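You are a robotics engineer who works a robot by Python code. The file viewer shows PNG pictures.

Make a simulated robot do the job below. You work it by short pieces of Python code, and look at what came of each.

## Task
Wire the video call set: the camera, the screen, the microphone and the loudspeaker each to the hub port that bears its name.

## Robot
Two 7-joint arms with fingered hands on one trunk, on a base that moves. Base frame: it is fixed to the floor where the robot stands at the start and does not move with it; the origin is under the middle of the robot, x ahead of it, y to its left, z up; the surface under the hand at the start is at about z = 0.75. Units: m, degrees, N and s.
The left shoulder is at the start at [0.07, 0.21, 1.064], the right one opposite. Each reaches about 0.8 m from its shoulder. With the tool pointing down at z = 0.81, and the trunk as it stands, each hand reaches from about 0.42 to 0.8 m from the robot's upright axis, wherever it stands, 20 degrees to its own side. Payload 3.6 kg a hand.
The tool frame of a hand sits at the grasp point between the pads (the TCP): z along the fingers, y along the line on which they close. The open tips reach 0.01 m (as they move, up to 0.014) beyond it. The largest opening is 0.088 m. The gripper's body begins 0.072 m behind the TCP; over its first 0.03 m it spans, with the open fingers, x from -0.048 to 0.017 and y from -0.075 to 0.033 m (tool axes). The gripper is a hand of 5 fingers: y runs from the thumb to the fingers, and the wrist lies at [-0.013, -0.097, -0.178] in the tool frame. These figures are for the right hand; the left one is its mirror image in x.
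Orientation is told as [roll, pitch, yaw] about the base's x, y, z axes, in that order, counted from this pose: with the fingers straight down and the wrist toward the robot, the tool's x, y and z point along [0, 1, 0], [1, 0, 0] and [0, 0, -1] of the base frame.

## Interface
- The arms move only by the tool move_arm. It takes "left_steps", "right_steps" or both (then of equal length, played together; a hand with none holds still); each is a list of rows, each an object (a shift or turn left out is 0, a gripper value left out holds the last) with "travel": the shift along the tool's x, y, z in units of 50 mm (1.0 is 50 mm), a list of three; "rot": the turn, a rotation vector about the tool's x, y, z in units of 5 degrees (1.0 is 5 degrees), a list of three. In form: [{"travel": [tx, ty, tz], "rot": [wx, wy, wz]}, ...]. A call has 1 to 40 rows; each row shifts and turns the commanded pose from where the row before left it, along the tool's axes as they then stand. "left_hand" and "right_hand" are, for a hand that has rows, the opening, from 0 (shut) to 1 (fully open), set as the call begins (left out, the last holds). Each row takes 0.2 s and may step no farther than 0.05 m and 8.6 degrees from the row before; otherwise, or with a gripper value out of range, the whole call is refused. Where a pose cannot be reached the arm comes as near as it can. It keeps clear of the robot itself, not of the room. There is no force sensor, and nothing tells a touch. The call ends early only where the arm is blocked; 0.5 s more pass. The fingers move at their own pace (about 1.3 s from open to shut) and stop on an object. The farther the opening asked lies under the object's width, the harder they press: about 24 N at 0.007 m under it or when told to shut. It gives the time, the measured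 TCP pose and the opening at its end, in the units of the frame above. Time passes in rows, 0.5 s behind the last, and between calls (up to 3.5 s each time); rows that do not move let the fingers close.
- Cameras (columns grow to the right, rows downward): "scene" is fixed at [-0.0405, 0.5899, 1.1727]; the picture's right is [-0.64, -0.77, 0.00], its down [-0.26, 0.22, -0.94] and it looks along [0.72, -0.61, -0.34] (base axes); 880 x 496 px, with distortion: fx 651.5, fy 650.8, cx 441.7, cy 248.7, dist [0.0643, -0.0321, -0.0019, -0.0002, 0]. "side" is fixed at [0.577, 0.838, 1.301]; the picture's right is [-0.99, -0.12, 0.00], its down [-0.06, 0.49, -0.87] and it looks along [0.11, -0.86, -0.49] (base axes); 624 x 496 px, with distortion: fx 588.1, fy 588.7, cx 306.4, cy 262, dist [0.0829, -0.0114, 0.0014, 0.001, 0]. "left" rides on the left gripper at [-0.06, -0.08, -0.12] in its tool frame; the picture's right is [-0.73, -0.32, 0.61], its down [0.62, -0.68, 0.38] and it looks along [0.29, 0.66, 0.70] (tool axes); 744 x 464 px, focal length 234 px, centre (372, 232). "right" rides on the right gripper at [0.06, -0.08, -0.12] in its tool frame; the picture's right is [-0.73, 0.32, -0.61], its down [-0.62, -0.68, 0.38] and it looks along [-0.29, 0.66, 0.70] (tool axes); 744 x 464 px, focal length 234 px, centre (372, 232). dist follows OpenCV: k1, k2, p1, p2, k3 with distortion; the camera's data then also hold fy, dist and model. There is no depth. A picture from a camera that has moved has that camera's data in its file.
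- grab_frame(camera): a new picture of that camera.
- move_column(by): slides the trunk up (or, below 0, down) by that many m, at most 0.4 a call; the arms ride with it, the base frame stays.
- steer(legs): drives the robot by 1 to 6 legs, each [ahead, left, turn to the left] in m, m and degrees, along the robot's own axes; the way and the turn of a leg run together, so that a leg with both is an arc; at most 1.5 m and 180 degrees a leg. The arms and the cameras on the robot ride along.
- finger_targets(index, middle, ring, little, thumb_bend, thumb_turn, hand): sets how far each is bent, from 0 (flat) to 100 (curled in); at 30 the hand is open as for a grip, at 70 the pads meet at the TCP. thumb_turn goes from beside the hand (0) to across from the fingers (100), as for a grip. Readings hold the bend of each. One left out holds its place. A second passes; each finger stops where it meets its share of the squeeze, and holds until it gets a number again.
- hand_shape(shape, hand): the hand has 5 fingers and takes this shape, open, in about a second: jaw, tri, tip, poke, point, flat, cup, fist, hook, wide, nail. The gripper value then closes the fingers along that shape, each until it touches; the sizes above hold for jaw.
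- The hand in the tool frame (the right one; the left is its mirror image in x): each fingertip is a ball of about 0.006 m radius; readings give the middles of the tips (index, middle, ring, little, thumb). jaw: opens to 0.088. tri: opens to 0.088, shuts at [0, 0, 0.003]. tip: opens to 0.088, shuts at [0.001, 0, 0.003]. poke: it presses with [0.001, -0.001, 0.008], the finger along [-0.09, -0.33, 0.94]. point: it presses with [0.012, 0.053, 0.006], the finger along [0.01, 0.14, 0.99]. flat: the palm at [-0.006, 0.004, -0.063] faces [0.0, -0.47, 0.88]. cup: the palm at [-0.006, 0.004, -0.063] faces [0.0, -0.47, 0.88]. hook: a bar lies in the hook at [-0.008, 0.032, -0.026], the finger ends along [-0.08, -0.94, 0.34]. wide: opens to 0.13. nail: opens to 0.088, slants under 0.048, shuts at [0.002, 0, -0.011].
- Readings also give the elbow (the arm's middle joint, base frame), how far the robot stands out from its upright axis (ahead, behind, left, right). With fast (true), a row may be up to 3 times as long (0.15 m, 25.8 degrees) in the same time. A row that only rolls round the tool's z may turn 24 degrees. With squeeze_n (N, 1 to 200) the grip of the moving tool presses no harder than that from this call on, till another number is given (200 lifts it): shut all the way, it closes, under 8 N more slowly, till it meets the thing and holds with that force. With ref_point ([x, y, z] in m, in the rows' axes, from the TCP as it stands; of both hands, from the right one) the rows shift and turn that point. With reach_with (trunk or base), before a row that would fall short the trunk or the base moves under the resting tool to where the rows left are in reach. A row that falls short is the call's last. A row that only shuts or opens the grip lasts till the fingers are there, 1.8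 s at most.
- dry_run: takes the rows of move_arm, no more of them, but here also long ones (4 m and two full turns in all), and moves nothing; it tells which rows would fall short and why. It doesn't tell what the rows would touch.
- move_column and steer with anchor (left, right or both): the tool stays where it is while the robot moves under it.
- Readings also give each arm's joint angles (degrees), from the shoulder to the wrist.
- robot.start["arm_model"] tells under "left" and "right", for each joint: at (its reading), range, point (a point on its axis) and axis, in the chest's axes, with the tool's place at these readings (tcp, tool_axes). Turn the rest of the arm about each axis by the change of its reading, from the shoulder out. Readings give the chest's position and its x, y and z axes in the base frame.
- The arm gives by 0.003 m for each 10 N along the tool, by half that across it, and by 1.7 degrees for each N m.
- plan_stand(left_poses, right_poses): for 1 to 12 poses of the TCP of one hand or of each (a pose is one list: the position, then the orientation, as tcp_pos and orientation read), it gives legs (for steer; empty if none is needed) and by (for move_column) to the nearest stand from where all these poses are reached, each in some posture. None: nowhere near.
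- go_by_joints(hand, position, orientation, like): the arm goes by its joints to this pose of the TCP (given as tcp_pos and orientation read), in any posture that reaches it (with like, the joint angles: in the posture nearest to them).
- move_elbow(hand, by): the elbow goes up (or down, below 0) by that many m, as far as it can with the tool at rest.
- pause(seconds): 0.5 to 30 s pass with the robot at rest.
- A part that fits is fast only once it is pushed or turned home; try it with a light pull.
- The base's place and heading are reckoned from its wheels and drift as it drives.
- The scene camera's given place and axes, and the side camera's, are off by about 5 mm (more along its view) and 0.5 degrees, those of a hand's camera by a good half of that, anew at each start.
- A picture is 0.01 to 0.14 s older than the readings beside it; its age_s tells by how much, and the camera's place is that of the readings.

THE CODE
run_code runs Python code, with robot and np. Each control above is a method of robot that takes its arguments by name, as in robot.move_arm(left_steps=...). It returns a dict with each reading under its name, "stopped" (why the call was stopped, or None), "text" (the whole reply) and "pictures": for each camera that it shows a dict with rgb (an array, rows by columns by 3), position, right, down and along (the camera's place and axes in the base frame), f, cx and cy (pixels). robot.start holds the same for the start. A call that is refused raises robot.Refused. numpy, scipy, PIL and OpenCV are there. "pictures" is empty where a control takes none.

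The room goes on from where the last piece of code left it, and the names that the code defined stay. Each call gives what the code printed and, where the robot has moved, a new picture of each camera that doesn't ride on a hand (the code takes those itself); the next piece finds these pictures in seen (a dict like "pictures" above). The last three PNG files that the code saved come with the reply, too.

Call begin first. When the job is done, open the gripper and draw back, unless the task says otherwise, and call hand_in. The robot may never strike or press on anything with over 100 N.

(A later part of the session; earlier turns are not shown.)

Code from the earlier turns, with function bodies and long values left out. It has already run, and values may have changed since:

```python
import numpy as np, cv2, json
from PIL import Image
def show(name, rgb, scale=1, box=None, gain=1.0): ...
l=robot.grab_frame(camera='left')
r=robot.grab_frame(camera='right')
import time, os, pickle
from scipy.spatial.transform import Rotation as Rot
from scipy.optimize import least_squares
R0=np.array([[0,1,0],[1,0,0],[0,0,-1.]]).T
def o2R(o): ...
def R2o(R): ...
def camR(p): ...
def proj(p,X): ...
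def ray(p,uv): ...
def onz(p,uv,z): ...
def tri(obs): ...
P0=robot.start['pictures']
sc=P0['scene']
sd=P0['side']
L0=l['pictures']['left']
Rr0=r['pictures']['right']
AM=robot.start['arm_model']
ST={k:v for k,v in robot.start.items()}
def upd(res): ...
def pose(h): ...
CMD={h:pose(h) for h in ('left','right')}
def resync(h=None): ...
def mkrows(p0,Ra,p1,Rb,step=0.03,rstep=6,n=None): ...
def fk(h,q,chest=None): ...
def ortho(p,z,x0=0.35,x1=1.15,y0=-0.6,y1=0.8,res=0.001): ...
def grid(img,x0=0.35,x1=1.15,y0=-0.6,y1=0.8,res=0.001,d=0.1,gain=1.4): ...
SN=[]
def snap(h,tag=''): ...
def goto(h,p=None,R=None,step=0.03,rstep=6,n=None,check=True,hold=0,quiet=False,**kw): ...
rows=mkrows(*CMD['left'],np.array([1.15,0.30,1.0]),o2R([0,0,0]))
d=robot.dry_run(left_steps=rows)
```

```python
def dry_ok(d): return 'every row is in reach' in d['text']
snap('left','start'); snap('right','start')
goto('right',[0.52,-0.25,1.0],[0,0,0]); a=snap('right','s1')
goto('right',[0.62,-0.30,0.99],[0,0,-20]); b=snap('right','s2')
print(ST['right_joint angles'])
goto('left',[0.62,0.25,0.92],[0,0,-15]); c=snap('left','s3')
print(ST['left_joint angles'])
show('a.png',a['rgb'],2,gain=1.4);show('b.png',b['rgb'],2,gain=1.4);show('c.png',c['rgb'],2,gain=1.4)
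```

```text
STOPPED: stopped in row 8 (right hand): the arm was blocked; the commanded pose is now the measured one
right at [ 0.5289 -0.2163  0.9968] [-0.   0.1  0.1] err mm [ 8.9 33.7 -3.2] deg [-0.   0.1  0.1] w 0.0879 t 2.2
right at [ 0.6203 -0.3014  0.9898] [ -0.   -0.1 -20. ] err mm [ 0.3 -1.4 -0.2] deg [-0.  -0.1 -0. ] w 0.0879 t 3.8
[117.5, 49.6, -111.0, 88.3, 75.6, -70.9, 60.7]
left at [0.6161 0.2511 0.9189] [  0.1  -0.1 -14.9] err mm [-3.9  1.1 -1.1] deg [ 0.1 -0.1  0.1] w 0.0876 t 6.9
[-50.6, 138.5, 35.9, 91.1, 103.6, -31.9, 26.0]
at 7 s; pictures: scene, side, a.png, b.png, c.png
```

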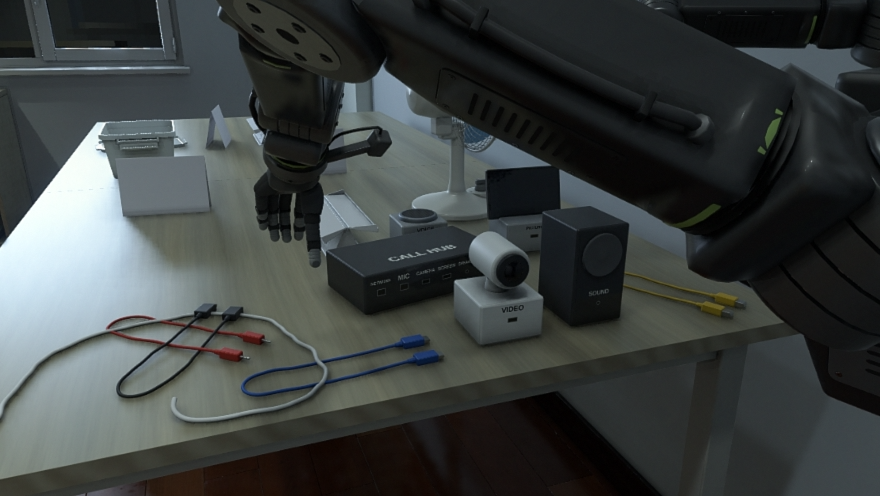

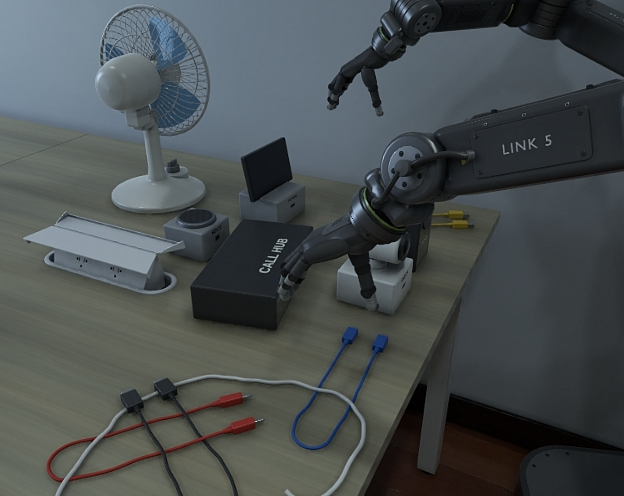

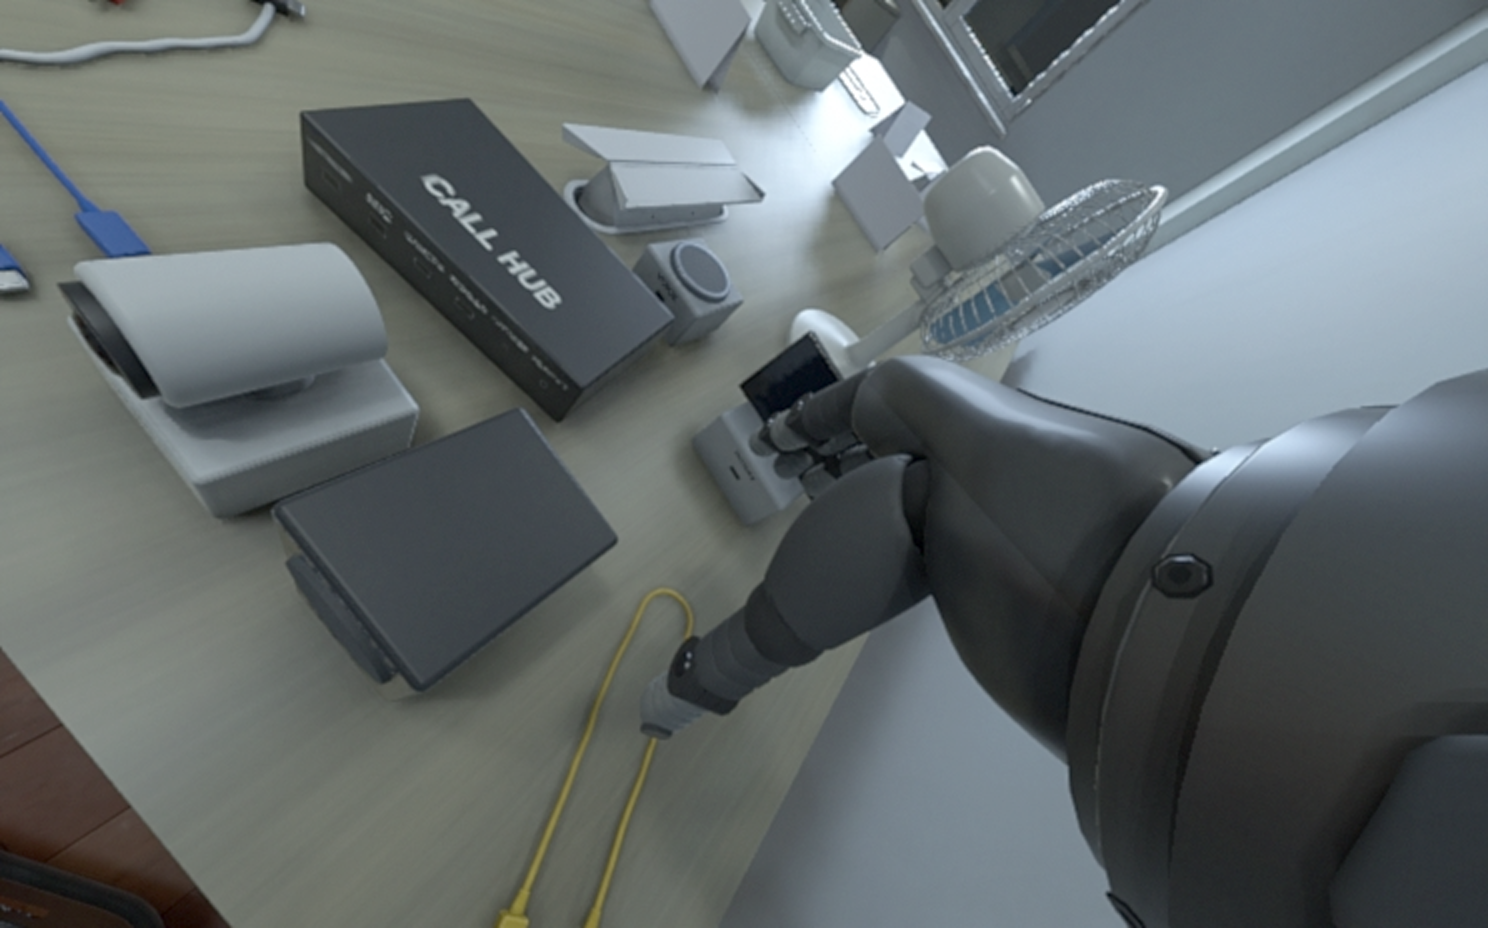

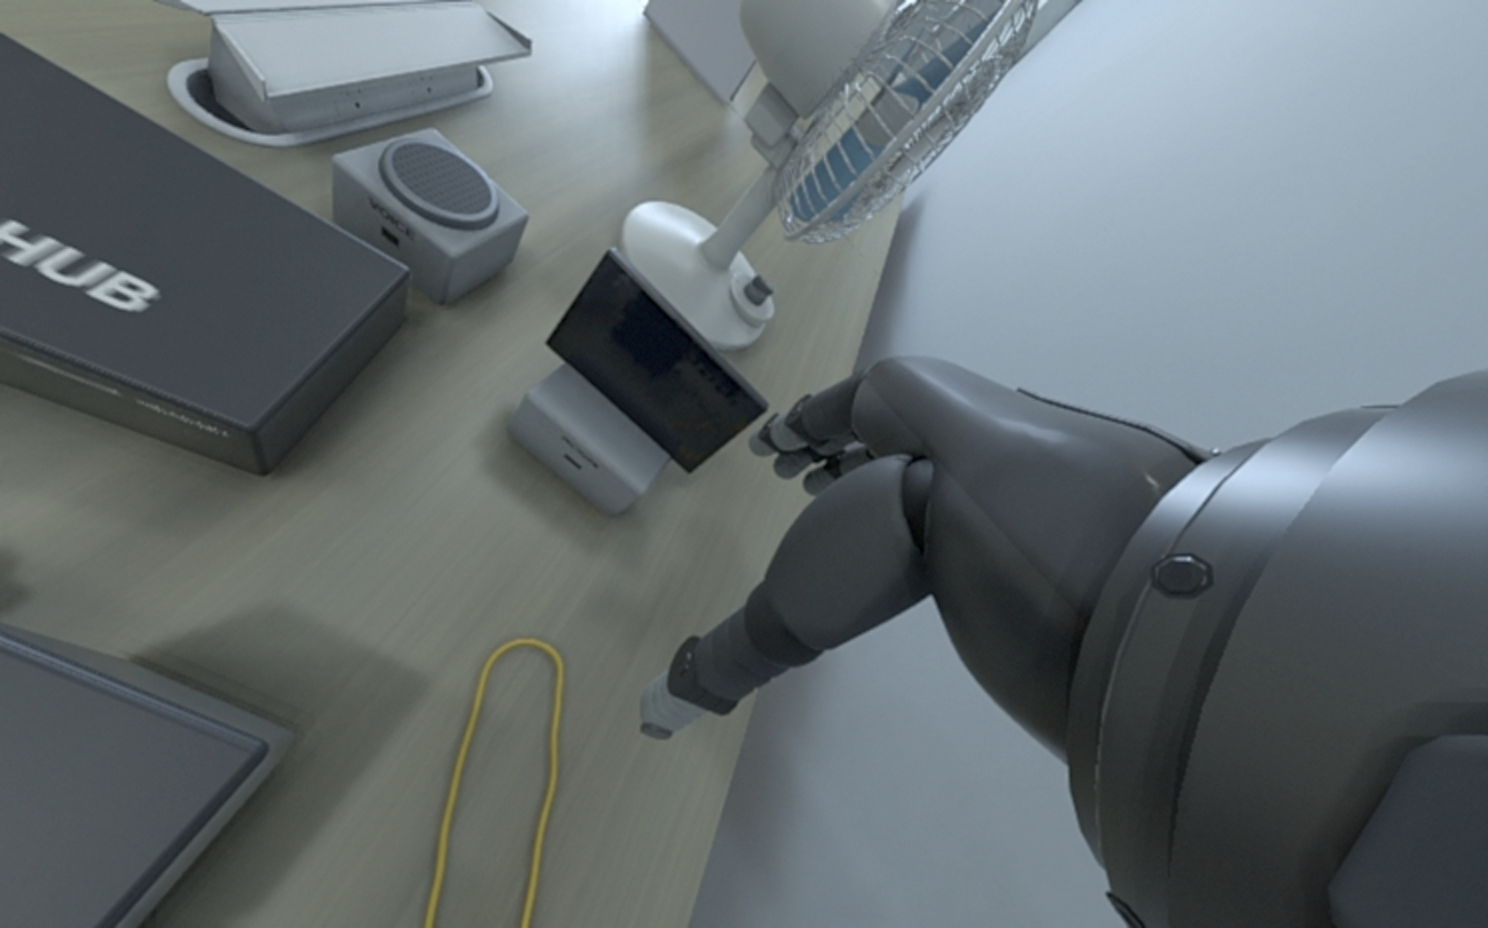

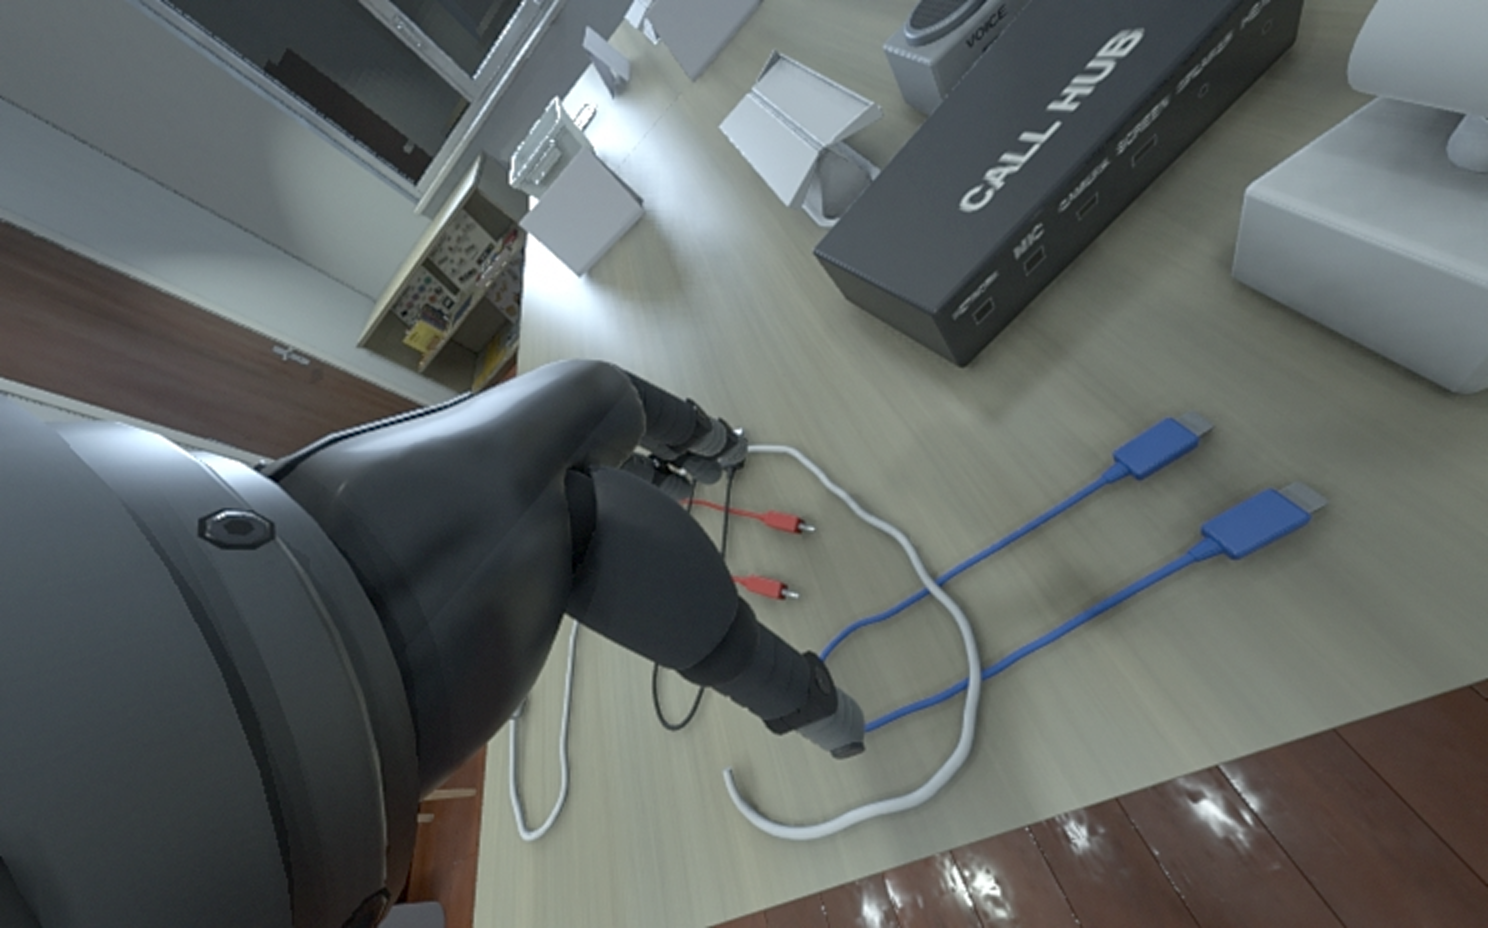

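```python
print(ST['text'])
print('table corner',onz(sd,(500,210),0.752))
print('table right edge',onz(sd,(380,192),0.752),onz(sd,(0,114),0.752), onz(b,(345,462),0.752),onz(b,(452,100),0.752),onz(a,(361,462),0.752))
print('table front edge',onz(sc,(0,480),0.752),onz(sc,(795,321),0.752),onz(sd,(335,494),0.752))
print('wall foot',onz(sd,(450,410),0.0),onz(sd,(600,455),0.0), onz(sc,(560,400),0),onz(sc,(650,490),0))
print(fk('right',ST['right_joint angles'])[2])
print(fk('left',ST['left_joint angles'])[2])
```

```text
time_s: 6.9
left_tcp_pos: [0.6161, 0.2511, 0.9189]
left_orientation: [0.1, -0.1, -14.9]
left_gripper_width: 0.0876
left_shape: jaw
left_bend: [30.0, 30.0, 30.0, 30.0, 30.0, 97.0]
left_fingertips: [[-0.0052, 0.0495, 0.0025], [0.0089, 0.0501, 0.0035], [0.0232, 0.0499, -0.0003], [0.0364, 0.0485, -0.0157], [0.0006, -0.0505, 0.0006]]
left_joint angles: [-50.6, 138.5, 35.9, 91.1, 103.6, -31.9, 26.0]
left_elbow: [0.2693, 0.4023, 1.1986]
right_tcp_pos: [0.6206, -0.3018, 0.9896]
right_orientation: [0.0, -0.2, -20.0]
right_gripper_width: 0.0879
right_shape: jaw
right_bend: [30.0, 30.0, 30.0, 30.0, 30.0, 97.0]
right_fingertips: [[0.0055, 0.0488, 0.0014], [-0.0084, 0.0502, 0.0027], [-0.0231, 0.0502, 0.0001], [-0.035, 0.0481, -0.0158], [-0.0003, -0.0506, 0.0008]]
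right_joint angles: [117.6, 49.8, -111.0, 88.6, 75.4, -70.9, 60.9]
right_elbow: [0.269, -0.4294, 1.1559]
left joints allow a turn about the tool's z of: [60.0, -60.0]
trunk travel left (down, up): [-0.6, 0.34]
robot x, y, heading: [0.0, -0.0027, -0.2]
stands out: [0.682, 0.267, 0.479, 0.501]
chest position: [0.0038, 0.0004, 1.0626]
chest axes: [[1.0, 0.0, -0.0031], [0.0, 1.0, 0.0001], [0.0031, -0.0001, 1.0]]
table corner [ 0.2998 -0.4073  0.752 ]
table right edge [ 0.564  -0.4798  0.752 ] [ 1.8105 -0.971   0.752 ] [ 0.4642 -0.4543  0.752 ] [ 1.9151 -0.9713  0.752 ] [ 0.4403 -0.4459  0.752 ]
table front edge [0.6298 0.5751 0.752 ] [ 0.2948 -0.3585  0.752 ] [0.601  0.3898 0.752 ]
wall foot [ 0.3069 -0.5761  0.    ] [-0.0874 -0.4578  0.    ] [ 1.1149 -0.8784  0.    ] [ 0.6894 -0.732   0.    ]
[[ 0.0711 -0.1431  1.0626]
 [ 0.0711 -0.211   1.0625]
 [ 0.1238 -0.2813  1.0899]
 [ 0.2698 -0.4279  1.1542]
 [ 0.3616 -0.3962  1.1648]
 [ 0.5223 -0.2806  1.1688]
 [ 0.5537 -0.2919  1.125 ]]
[[0.0711 0.1416 1.0629]
 [0.071  0.2095 1.0629]
 [0.1244 0.2705 1.1067]
 [0.2725 0.3999 1.1979]
 [0.3645 0.3768 1.1752]
 [0.5236 0.2875 1.0981]
 [0.5557 0.279  1.0543]]
at 7 s; pictures: none, as the robot has not moved
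```

```python
TH=np.radians(-20); RT=np.array([[np.cos(TH),-np.sin(TH),0],[np.sin(TH),np.cos(TH),0],[0,0,1]])
def toT(p): return np.array(p)@RT      # base -> table axes
def frT(p): return np.array(p)@RT.T
_goto=goto
def goto(h,*a,**k):
    r=_goto(h,*a,**k)
    if r.get('stopped'): raise RuntimeError('stopped')
    return r
def tryview(h,p,o,tag='cal'):
    try: goto(h,p,o,step=0.025,rstep=5,hold=2)
    except RuntimeError as e:
        if 'dry' in str(e): return None
        raise
    s=snap(h,tag); print('   id',s['id'],'elbow(T)',toT(ST[h+'_elbow']), ST[h+'_joint angles']); return s
tryview('right',[0.66,-0.18,1.0],[0,0,-10])
tryview('right',[0.70,-0.10,0.99],[0,-15,20])
tryview('right',[0.62,-0.05,1.0],[0,-30,45])
tryview('right',[0.62,-0.10,1.02],[20,-25,10])
tryview('right',[0.66,-0.12,1.02],[-20,-20,-20])
tryview('right',[0.66,-0.18,1.05],[0,-10,0])
```

```text
right at [ 0.661  -0.1816  1.0024] [  0.3  -0.2 -10.1] err mm [ 1.  -1.6  2.4] deg [ 0.3 -0.2 -0.1] w 0.0879 t 9.4
   id 5 elbow(T) [ 0.4237 -0.2214  1.1638] [113.4, 32.8, -106.3, 77.4, 79.0, -68.9, 57.6]
right at [ 0.6973 -0.1033  0.9916] [ -0.1 -15.1  19.9] err mm [-2.7 -3.3  1.6] deg [-0.1 -0.1 -0.1] w 0.0879 t 11.3
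   id 6 elbow(T) [ 0.4352 -0.2086  1.1352] [106.1, 31.1, -102.1, 76.5, 76.2, -43.6, 36.2]
right at [ 0.6215 -0.0528  1.0043] [ -0.1 -30.3  44.9] err mm [ 1.5 -2.8  4.3] deg [ 0.2 -0.3 -0.2] w 0.0879 t 13.1
   id 7 elbow(T) [ 0.4276 -0.272   1.1083] [102.2, 43.8, -98.2, 98.1, 77.8, -23.3, 22.6]
right at [ 0.6195 -0.1019  1.0242] [ 20.1 -25.1  10. ] err mm [-0.5 -1.9  4.2] deg [ 0.1 -0.1  0. ] w 0.0879 t 15.0
   id 8 elbow(T) [ 0.416  -0.3027  1.1036] [100.1, 49.7, -91.0, 105.3, 56.7, -40.3, 66.7]
right at [ 0.658  -0.1216  1.023 ] [-20.1 -20.  -19.8] err mm [-2.  -1.6  3. ] deg [-0.1  0.   0.2] w 0.0879 t 18.2
   id 9 elbow(T) [ 0.3969 -0.1042  1.2176] [123.3, 8.7, -125.7, 77.1, 69.2, -81.4, 82.8]
right at [ 0.66   -0.1823  1.0533] [  0.1 -10.3   0.1] err mm [ 0.  -2.3  3.3] deg [ 0.1 -0.3  0.1] w 0.0879 t 20.1
   id 10 elbow(T) [ 0.4025 -0.2462  1.2041] [124.9, 36.1, -116.6, 84.3, 81.8, -55.4, 53.2]
at 20 s; pictures: scene, side
```

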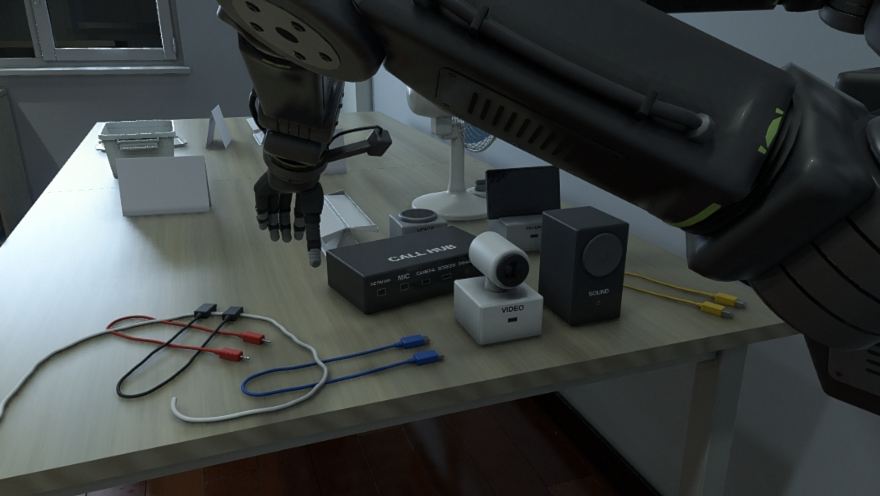

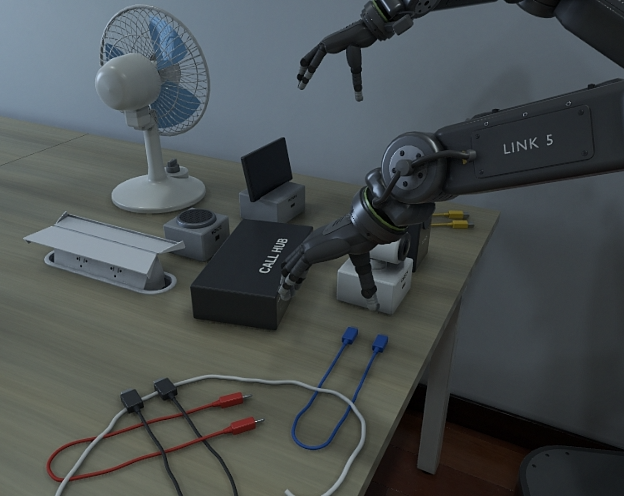

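```python
tryview('left',[0.62,0.25,0.93],[0,-25,-45])
tryview('left',[0.60,0.20,0.90],[0,-40,-30])
tryview('left',[0.62,0.25,0.95],[-20,-25,-10])
tryview('left',[0.70,0.32,0.92],[15,-20,15])
tryview('left',[0.74,0.36,0.90],[0,-15,-10])
tryview('left',[0.72,0.45,0.95],[0,-15,-35])
tryview('left',[0.66,0.50,0.98],[0,-15,10])
for i,k in enumerate([-6,-3,-1]): show('abc'[i]+'.png',SN[k]['rgb'],2,gain=1.4)
```

```text
left at [0.6196 0.2499 0.93  ] [  0.  -25.  -44.9] err mm [-0.4 -0.1  0. ] deg [0.  0.  0.1] w 0.0876 t 23.1
   id 11 elbow(T) [0.0679 0.5151 1.1188] [-67.0, 120.5, 55.0, 88.4, 153.8, -23.8, -59.5]
DRY: left hand would fall short: row 3, 4 (row 3: joint 1, 5 at its end (1 is at the shoulder); short by 0.008 m and 2.0 degrees; another posture of the arm reaches the last pose; with reach_with the robot looks for a place from which the rows are in reach)
left fingertips at the last pose, as now bent (base frame): [[0.63, 0.177, 0.93], [0.638, 0.188, 0.93], [0.644, 0.201, 0.932], [0.64, 0.218, 0.943], [0.566, 0.219, 0.867]]
left at [0.6194 0.2507 0.95  ] [-19.9 -25.  -10.2] err mm [-0.6  0.7  0. ] deg [ 0.1 -0.  -0.2] w 0.0876 t 25.1
   id 12 elbow(T) [0.0573 0.5039 1.1766] [-47.0, 125.6, 29.1, 100.6, 153.9, 1.0, -22.8]
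DRY: left hand would fall short: row 4, 5, 6, 7, 8, 9, 10, 11 (row 4: joint 2, 5 at its end (1 is at the shoulder); short by 0.005 m and 3.0 degrees; another posture of the arm reaches the last pose; with reach_with the robot looks for a place from which the rows are in reach)
left fingertips at the last pose, as now bent (base frame): [[0.745, 0.329, 0.934], [0.742, 0.342, 0.937], [0.736, 0.354, 0.943], [0.726, 0.36, 0.96], [0.653, 0.309, 0.902]]
DRY: left hand would fall short: row 7 (row 7: joint 1, 2, 5 at its end (1 is at the shoulder); short by 0.013 m and 1.0 degrees; another posture of the arm reaches the last pose; with reach_with the robot looks for a place from which the rows are in reach)
left fingertips at the last pose, as now bent (base frame): [[0.785, 0.347, 0.911], [0.788, 0.361, 0.91], [0.79, 0.375, 0.913], [0.786, 0.389, 0.928], [0.691, 0.369, 0.887]]
DRY: left hand would fall short: row 8, 9 (row 8: joint 1, 2 at its end (1 is at the shoulder); short by 0.027 m and 3.0 degrees; no clear posture reaches the last pose from here; it does with the base 0.1 m ahead and 0.0 to the left; it does with the tool turned by [24.0, -17.0, 8.0] degrees about the base axes; with reach_with the robot looks for a place from which the rows are in reach)
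left fingertips at the last pose, as now bent (base frame): [[0.755, 0.419, 0.961], [0.764, 0.43, 0.96], [0.771, 0.442, 0.963], [0.774, 0.456, 0.978], [0.679, 0.478, 0.937]]
left at [0.6579 0.4994 0.9824] [  0.1 -14.7  10.1] err mm [-2.1 -0.6  2.4] deg [0.  0.3 0.1] w 0.0876 t 28.0
   id 13 elbow(T) [0.0791 0.4841 1.2087] [-42.8, 134.3, 11.8, 67.9, 132.3, -19.3, 4.8]
at 28 s; pictures: scene, side, a.png, b.png, c.png
```

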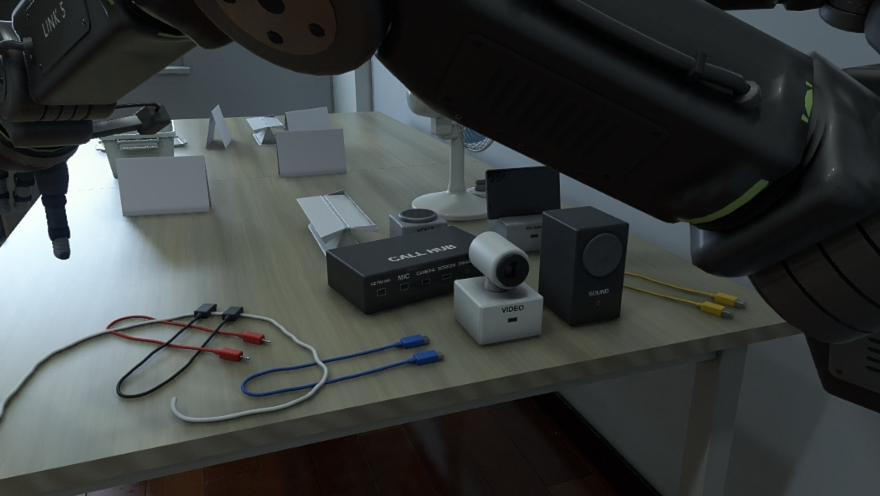

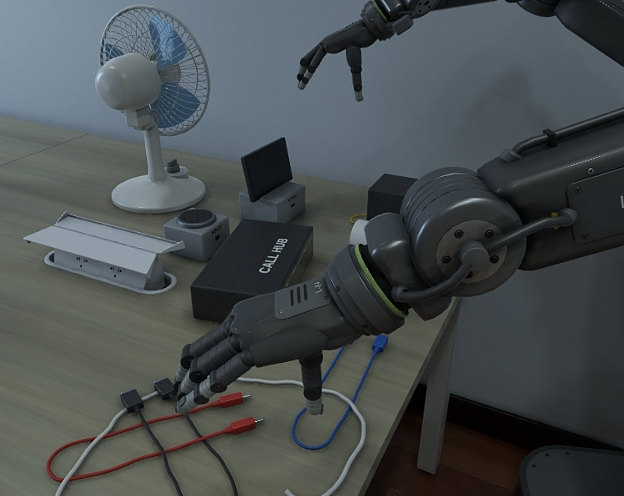

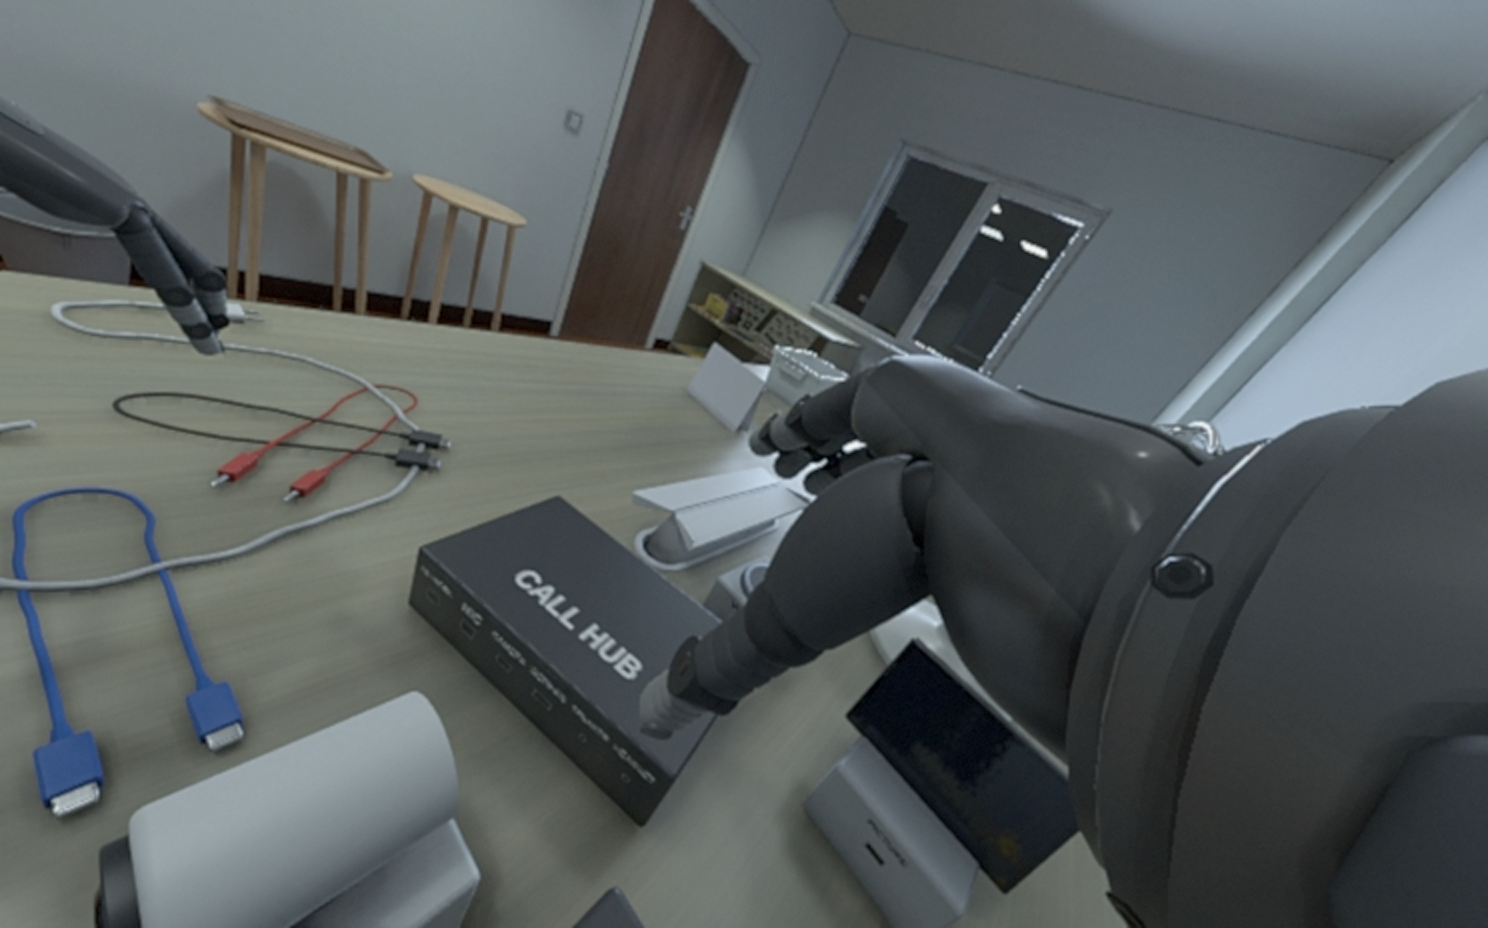

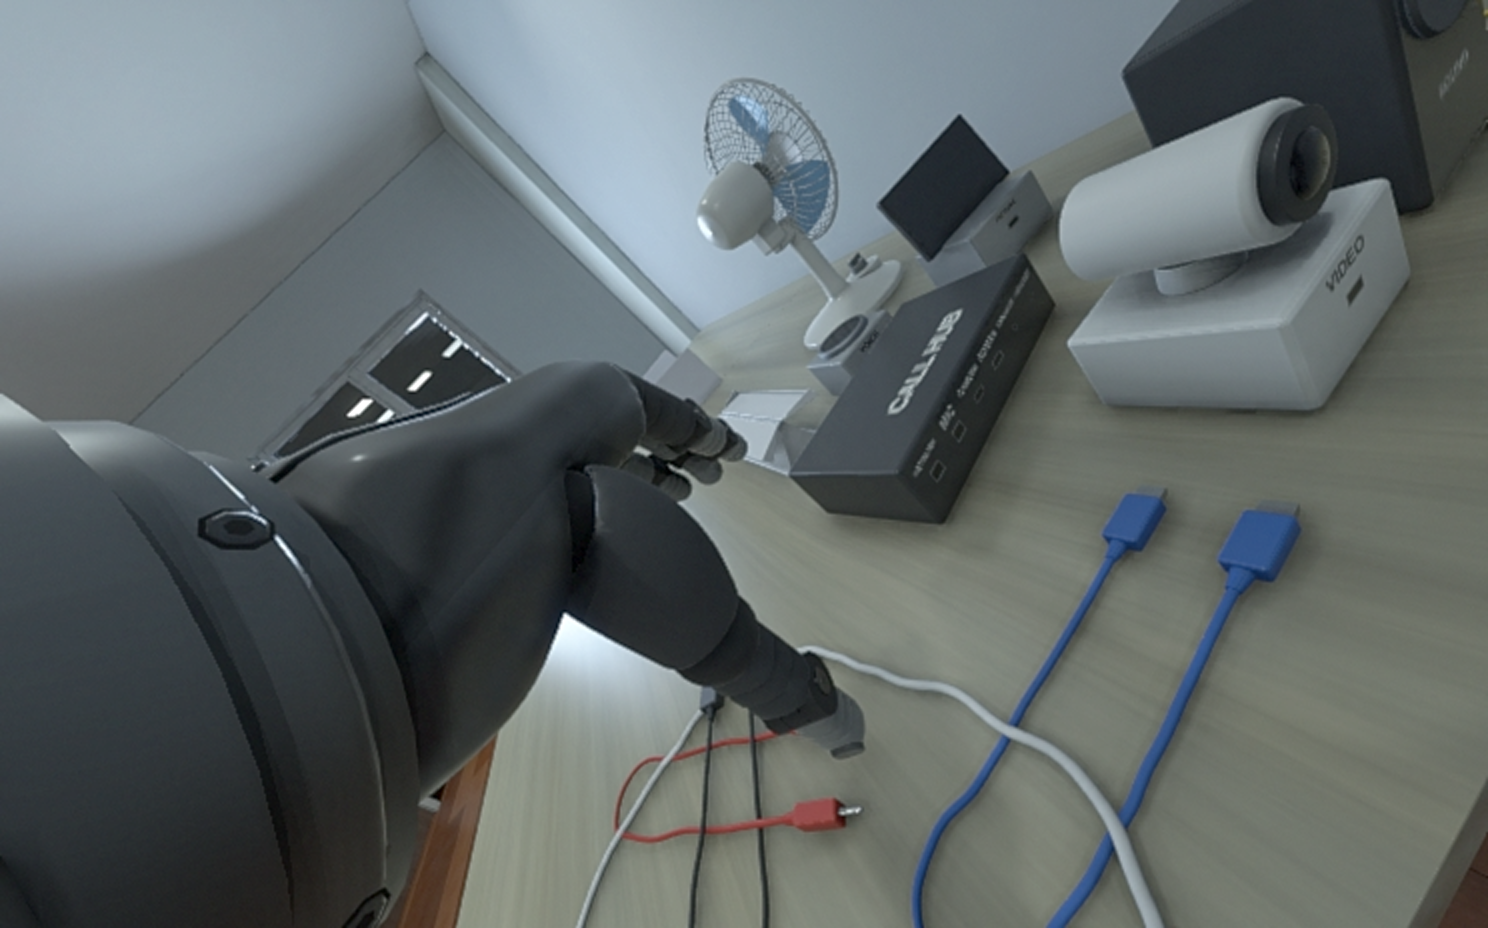

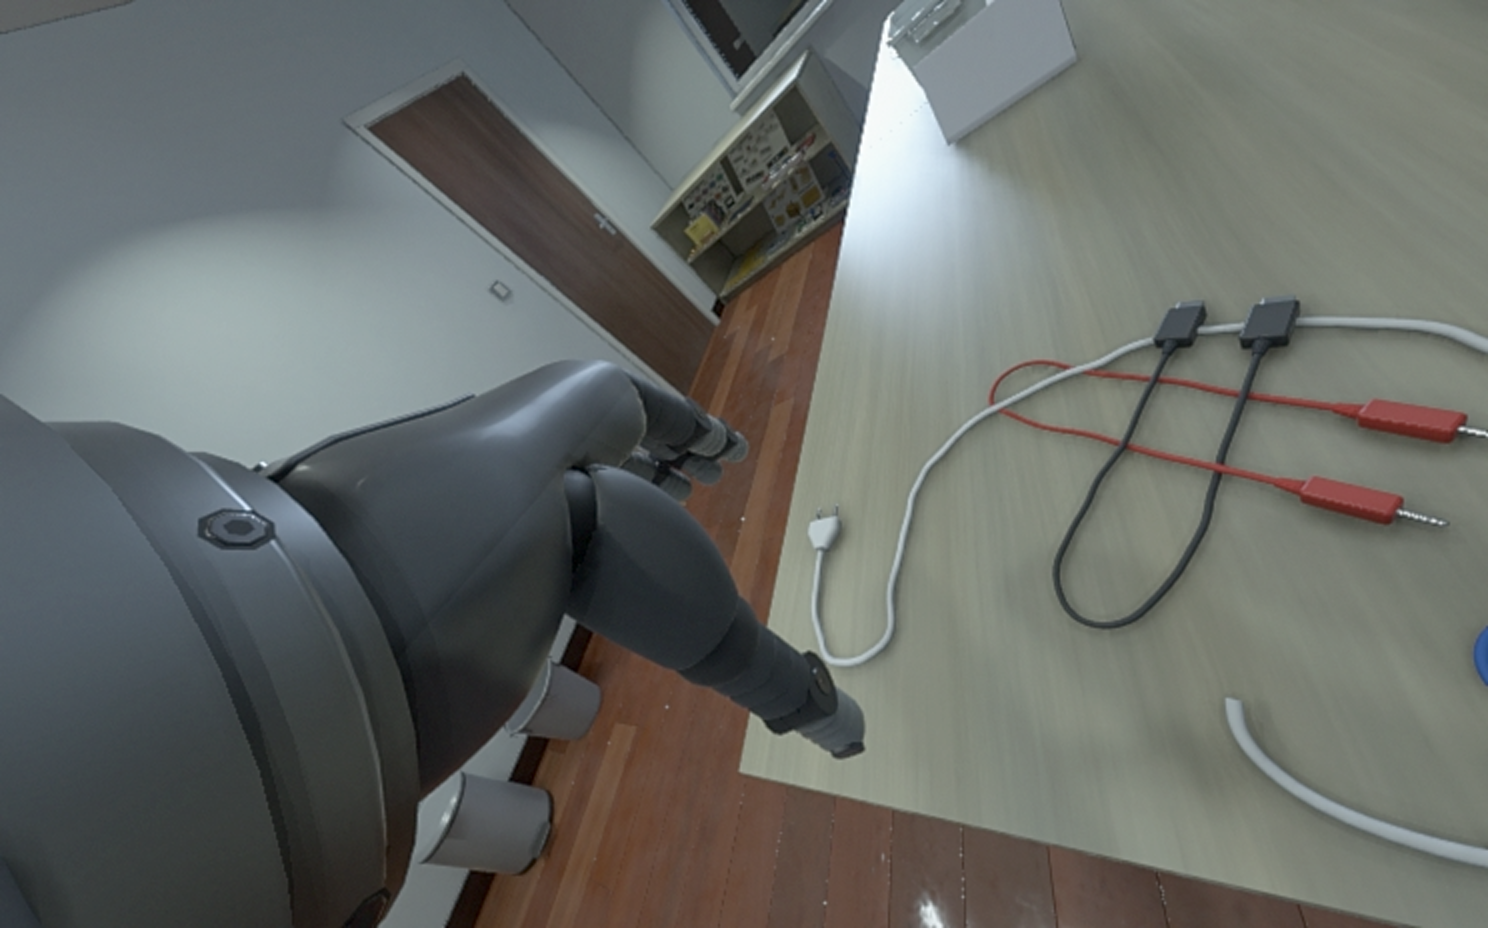

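```python
HM={}
def handmask(h):
    m=np.full((464,744),255,np.uint8)
    poly=np.array([(0,190),(100,205),(130,220),(190,195),(240,190),(290,170),(325,180),(380,215),(380,240),(350,260),(385,300),(440,345),(440,385),(410,385),(285,325),(255,360),(215,410),(205,464),(0,464)])
    if h=='right': poly=np.c_[744-poly[:,0]+8,poly[:,1]-4]; poly[-1]=(744,464);poly[-2][1]=464
    cv2.fillPoly(m,[poly.astype(np.int32)],0); return cv2.erode(m,np.ones((9,9),np.uint8))
HM={h:handmask(h) for h in ('left','right')}
sift=cv2.SIFT_create(contrastThreshold=0.012,edgeThreshold=8,enable_precise_upscale=True) 
def virt(p,along,f=330,W=700,H=700):
    along=np.array(along,float);along/=np.linalg.norm(along)
    up=np.array([0,0,1.]) if abs(along[2])<0.95 else np.array([1.,0,0])
    rt=np.cross(along,up);rt/=np.linalg.norm(rt);dn=np.cross(along,rt)
    return dict(position=p['position'],right=rt,down=dn,along=along,f=f,cx=W/2,cy=H/2,W=W,H=H)
def warp(p,v,img=None,interp=cv2.INTER_CUBIC):
    u,w=np.meshgrid(np.arange(v['W']),np.arange(v['H']))
    d=np.c_[(u.ravel()-v['cx'])/v['f'],(w.ravel()-v['cy'])/v['f'],np.ones(u.size)]@camR(v)
    uv=proj(p,p['position']+d).astype(np.float32); uv[d@p['along']<0.05]=-10
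    return cv2.remap(p['rgb'] if img is None else img,uv[:,0].reshape(u.shape),uv[:,1].reshape(u.shape),interp)
def feats(p):
    if 'ft' in p: return p['ft']
    m=HM.get(p['cam'],np.full(p['rgb'].shape[:2],255,np.uint8)).copy(); m[:6]=0;m[-6:]=0;m[:,:6]=0;m[:,-6:]=0
    UV=[];DS=[]
    for al in ([0,0,-1],[1,0,-0.3],[0.3,1,-0.3],[0.3,-1,-0.3]):
        v=virt(p,al,f=420 if p['cam'] in HM else 600,W=1300,H=1300)
        mm=warp(p,v,m,cv2.INTER_NEAREST)
        if mm.mean()<5: continue
        g=cv2.cvtColor(warp(p,v),cv2.COLOR_RGB2GRAY); g=(255*(g/255.)**0.7).astype(np.uint8)
        kp,ds=sift.detectAndCompute(g,mm)
        if not kp: continue
        k=np.array([q.pt for q in kp]); sz=np.array([q.size for q in kp]); ok=sz<14
        d=np.c_[(k[:,0]-v['cx'])/v['f'],(k[:,1]-v['cy'])/v['f'],np.ones(len(k))]@camR(v)
        UV.append(np.atleast_2d(proj(p,p['position']+d))[ok]);DS.append(ds[ok])
    ds=np.vstack(DS); ds=np.sqrt(ds/ds.sum(1,keepdims=True))
    p['ft']=(np.vstack(UV),ds.astype(np.float32)); return p['ft']
def rays(p,uv):
    K=np.array([[p['f'],0,p['cx']],[0,p.get('fy',p['f']),p['cy']],[0,0,1]])
    n=cv2.undistortPoints(np.array(uv,float)[:,None],K,np.array(p.get('dist',np.zeros(5)),float))[:,0]
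    d=np.c_[n,np.ones(len(n))]@camR(p); return d/np.linalg.norm(d,axis=1,keepdims=True)
def match(p,q,tol=0.025):
    (u1,d1),(u2,d2)=feats(p),feats(q)
    r1,r2=rays(p,u1),rays(q,u2); b=q['position']-p['position']
    n=np.cross(b,r1);n/=np.linalg.norm(n,axis=1,keepdims=True)
    E=np.abs(n@r2.T); S=d1@d2.T; S[E>tol]=0
    j=S.argmax(1); s1=S[np.arange(len(j)),j]
    S2=S.copy(); near=np.linalg.norm(u2[None]-u2[j][:,None],axis=2)<3; S2[near]=0; s2=S2.max(1)
    ok=(s1>0.88)&(np.sqrt(2-2*np.minimum(s1,1))<0.7*np.sqrt(2-2*s2))&(S.argmax(0)[j]==np.arange(len(j)))
    m=np.c_[u1[ok],u2[j[ok]]]
    _,ix=np.unique(np.round(m[:,:2]/2),axis=0,return_index=True)
    return m[ix]
t0=time.time()
MT={}
for i in range(len(SN)):
    for j in range(i+1,len(SN)):
        m=match(SN[i],SN[j])
        if len(m)>=8: MT[i,j]=m
print(time.time()-t0,{k:len(v) for k,v in MT.items()})
```

```text
code2:12: RuntimeWarning: divide by zero encountered in divide
  x=c[:,0]/c[:,2]; y=c[:,1]/c[:,2]
121.46873688697815 {(0, 1): 113, (0, 2): 41, (0, 3): 20, (0, 4): 232, (0, 5): 42, (0, 6): 109, (0, 7): 77, (0, 8): 116, (0, 9): 33, (0, 10): 99, (0, 11): 150, (0, 12): 155, (0, 13): 200, (1, 2): 124, (1, 3): 20, (1, 4): 95, (1, 5): 88, (1, 6): 176, (1, 7): 137, (1, 8): 198, (1, 9): 126, (1, 10): 112, (1, 11): 46, (1, 12): 58, (1, 13): 29, (2, 3): 100, (2, 4): 55, (2, 5): 120, (2, 6): 123, (2, 7): 118, (2, 8): 151, (2, 9): 60, (2, 10): 142, (2, 11): 32, (2, 12): 39, (2, 13): 11, (3, 4): 21, (3, 5): 78, (3, 6): 52, (3, 7): 27, (3, 8): 48, (3, 9): 63, (3, 10): 66, (3, 11): 20, (3, 12): 19, (3, 13): 8, (4, 5): 60, (4, 6): 120, (4, 7): 63, (4, 8): 132, (4, 9): 45, (4, 10): 98, (4, 11): 135, (4, 12): 249, (4, 13): 93, (5, 6): 148, (5, 7): 75, (5, 8): 89, (5, 9): 88, (5, 10): 214, (5, 11): 26, (5, 12): 39, (6,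 7): 168, (6, 8): 370, (6, 9): 94, (6, 10): 250, (6, 11): 56, (6, 12): 71, (6, 13): 63, (7, 8): 308, (7, 9): 38, (7, 10): 94, (7, 11): 43, (7, 12): 65, (7, 13): 43, (8, 9): 57, (8, 10): 179, (8, 11): 63, (8, 12): 71, (8, 13): 73, (9, 10): 80, (9, 11): 39, (9, 12): 46, (10, 11): 39, (10, 12): 53, (10, 13): 56, (11, 12): 283, (11, 13): 31, (12, 13): 37}
at 28 s; pictures: none, as the robot has not moved
```

```python
def camdirs(p,uv):
    return rays(p,uv)@camR(p).T
def corr(p,he,d=np.zeros(6)):
    Rc=camR(p).T
    Rn=Rot.from_rotvec(d[3:]).as_matrix()@Rc@Rot.from_rotvec(he[3:]).as_matrix()
    pos=p['position']+Rc@he[:3]+d[:3]
    if p['cam'] in ('left','right'):
        pos=pos+np.cross(d[3:],p['position']-p[p['cam']+'_pose'][0])
    return pos,Rn
DM={k:(camdirs(SN[k[0]],m[:,:2]),camdirs(SN[k[1]],m[:,2:])) for k,m in MT.items()}
def epi(c1,c2,a,b):
    r1=a@c1[1].T;r2=b@c2[1].T;t=c2[0]-c1[0]
    n1=np.cross(t,r1);n2=np.cross(t,r2)
    return np.sum(n1*r2,1)/np.sqrt(np.sum(n1**2,1)+np.sum(n2**2,1))*234
N=len(SN)
def resid(x,sp,sr,keep=None):
    he={'left':x[:6],'right':x[6:12]};d=x[12:].reshape(-1,6)
    C=[corr(SN[i],he[SN[i]['cam']],d[i]) for i in range(N)]
    e=np.concatenate([epi(C[i],C[j],*DM[i,j]) for i,j in DM])
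    e=e/0.3; e=np.sign(e)*np.sqrt(2*np.log1p(e*e/2))*0.6
    pr=np.r_[x[:12]/np.tile([.003]*3+[.006]*3,2),(d/np.array([sp]*3+[sr]*3)).ravel()]
    return np.r_[e,pr]
for sp,sr in((0.0002,0.0003),(0.0015,0.002)):
    s=least_squares(resid,np.zeros(12+6*N),args=(sp,sr),x_scale=0.001)
    x=s.x;he={'left':x[:6],'right':x[6:12]};d=x[12:].reshape(-1,6)
    C=[corr(SN[i],he[SN[i]['cam']],d[i]) for i in range(N)]
    e=np.concatenate([epi(C[i],C[j],*DM[i,j]) for i,j in DM])
    print('cost',s.cost,'median |e|',np.median(abs(e)))
    for h in he: print(h,he[h][:3]*1000,np.degrees(he[h][3:]))
    print(np.c_[d[:,:3]*1000,np.degrees(d[:,3:])].round(2))
print([ (p['id'],p['cam']) for p in SN])
```

```text
cost 2947.552216409017 median |e| 0.21433667510707166
left [-1.1747 -0.3157  6.4341] [ 0.0714  0.0545 -0.1415]
right [1.4621 2.0947 1.2799] [-0.1722 -0.1425 -0.0177]
[[-0.2  -0.27  0.13 -0.01 -0.02 -0.  ]
 [-0.06 -0.31 -0.28 -0.    0.02 -0.01]
 [ 0.43 -1.    0.21 -0.01 -0.02 -0.05]
 [-0.36  0.3  -0.06 -0.    0.    0.02]
 [ 0.26  0.81 -0.29  0.03 -0.03  0.02]
 [-0.17  0.89  0.03  0.02  0.    0.01]
 [ 0.32  0.76  0.53  0.03 -0.03  0.02]
 [-0.42  0.05 -0.54 -0.01  0.03 -0.01]
 [ 0.35 -0.33  0.2  -0.03 -0.04 -0.01]
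 [-0.16  0.01 -0.51  0.    0.03 -0.01]
 [ 0.14 -0.4   0.32  0.    0.    0.02]
 [-0.03 -0.26  0.1  -0.   -0.01 -0.01]
 [-0.25 -0.15  0.09 -0.02 -0.01  0.  ]
 [ 0.16 -0.1   0.06 -0.01  0.06 -0.01]]
cost 2780.657579790199 median |e| 0.1975674953148096
left [-1.3156  0.2581  4.8741] [ 0.0702 -0.0435 -0.1573]
right [0.9938 2.1231 0.7864] [-0.0302 -0.2158 -0.0396]
[[-0.29 -0.14 -0.2  -0.03  0.    0.02]
 [-0.07 -0.81 -0.44  0.01  0.04 -0.02]
 [-0.09 -1.64  0.06  0.06 -0.06 -0.1 ]
 [-0.54  0.56  0.24 -0.04  0.06  0.03]
 [ 0.14  1.56 -0.83  0.07 -0.03  0.07]
 [-0.31  1.07 -0.2   0.    0.    0.04]
 [ 0.38  1.11  0.62  0.03 -0.08  0.05]
 [-0.04  0.63 -0.32  0.02  0.07 -0.07]
 [ 0.23 -0.08  0.22 -0.07 -0.06  0.  ]
 [-0.15 -0.09 -1.02 -0.01 -0.   -0.04]
 [ 0.11 -0.96  1.03  0.05  0.06  0.09]
 [ 0.07 -1.1   0.21 -0.   -0.04 -0.04]
 [ 0.18  0.06 -0.26 -0.09 -0.05 -0.01]
 [ 0.36 -0.17  0.88 -0.    0.1  -0.03]]
[(0, 'left'), (1, 'right'), (2, 'right'), (3, 'right'), (4, 'left'), (5, 'right'), (6, 'right'), (7, 'right'), (8, 'right'), (9, 'right'), (10, 'right'), (11, 'left'), (12, 'left'), (13, 'left')]
at 28 s; pictures: none, as the robot has not moved
```

```python
HE={k:v.copy() for k,v in he.items()}
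def fixp(p,d=np.zeros(6)):
    pos,Rn=corr(p,HE[p['cam']],d); q={k:v for k,v in p.items() if k!='ft'}
    q['position']=pos;q['right'],q['down'],q['along']=Rn.T; return q
CS=[fixp(SN[i],d[i]) for i in range(N)]
PT=[]
for (i,j),m in MT.items():
    e=epi(C[i],C[j],*DM[i,j]); r1=rays(CS[i],m[:,:2]);r2=rays(CS[j],m[:,2:])
    for k in np.where((abs(e)<0.4)&(np.sum(r1*r2,1)<0.95))[0]:
        A=np.c_[r1[k],-r2[k]];t=np.linalg.lstsq(A,CS[j]['position']-CS[i]['position'],rcond=None)[0]
        if t.min()>0.05: PT.append(CS[i]['position']+t[0]*r1[k])
PT=np.array(PT); near=PT[(PT[:,0]<1.1)&(PT[:,2]>0.7)&(PT[:,2]<0.83)]
hh,ee=np.histogram(near[:,2],np.arange(0.735,0.83,0.001)); print([(round(float(a),3),int(b)) for a,b in zip(ee,hh) if b>2])
def orthoT(p,z,u0,u1,v0,v1,res=0.0005,d=0.02,gain=1.4,F=frT):
    us=np.arange(u1,u0,-res);vs=np.arange(v1,v0,-res)
    U,V=np.meshgrid(us,vs,indexing='ij');Pw=F(np.c_[U.ravel(),V.ravel(),np.full(U.size,z)])
    uv=proj(p,Pw).astype(np.float32); uv[(Pw-p['position'])@p['along']<0.01]=-10
    img=cv2.remap(p['rgb'],uv[:,0].reshape(U.shape),uv[:,1].reshape(U.shape),cv2.INTER_CUBIC)
    img=(255*(img/255.)**(1/gain)).astype(np.uint8).copy(); o=img.copy()
    for x in np.arange(np.ceil(u0/d)*d,u1,d):
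        v=int(round((u1-x)/res));cv2.line(o,(0,v),(o.shape[1],v),(255,255,0),1)
    for y in np.arange(np.ceil(v0/d)*d,v1,d):
        u=int(round((v1-y)/res));cv2.line(o,(u,0),(u,o.shape[0]),(255,255,0),1)
    img=cv2.addWeighted(img,0.75,o,0.25,0)
    for x in np.arange(np.ceil(u0/d)*d,u1,d): cv2.putText(img,'%.3g'%round(x,3),(2,int(round((u1-x)/res))-2),0,0.4,(255,0,0),1)
    for y in np.arange(np.ceil(v0/d)*d,v1,d): cv2.putText(img,'%.3g'%round(y,3),(int(round((v1-y)/res))+2,12),0,0.35,(255,0,0),1)
    return img
def sv(n,*imgs):
    H=max(i.shape[0] for i in imgs); Image.fromarray(np.hstack([np.pad(i,((0,H-i.shape[0]),(0,4),(0,0))) for i in imgs])).save(n)
sv('a.png',orthoT(CS[10],0.812,0.42,1.02,-0.15,0.40,res=0.0005,d=0.05))
sv('b.png',orthoT(CS[5],0.812,0.42,1.02,-0.15,0.40,res=0.0005,d=0.05))
```

```text
[(0.746, 4), (0.749, 13), (0.75, 11), (0.751, 28), (0.752, 28), (0.753, 18), (0.754, 25), (0.755, 21), (0.756, 15), (0.757, 9), (0.758, 14), (0.759, 18), (0.76, 8), (0.761, 5), (0.762, 4), (0.763, 3), (0.783, 6), (0.784, 6), (0.785, 17), (0.786, 10), (0.787, 5), (0.788, 6), (0.792, 3), (0.795, 7), (0.796, 10), (0.797, 5), (0.798, 11), (0.799, 11), (0.8, 23), (0.801, 54), (0.802, 44), (0.803, 16), (0.804, 8), (0.805, 10), (0.806, 13), (0.807, 4), (0.808, 4), (0.809, 5), (0.81, 7), (0.811, 7), (0.812, 9), (0.813, 13), (0.814, 34), (0.815, 102), (0.816, 595), (0.817, 160), (0.818, 22), (0.819, 7), (0.82, 3)]
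at 28 s; pictures: a.png, b.png
```

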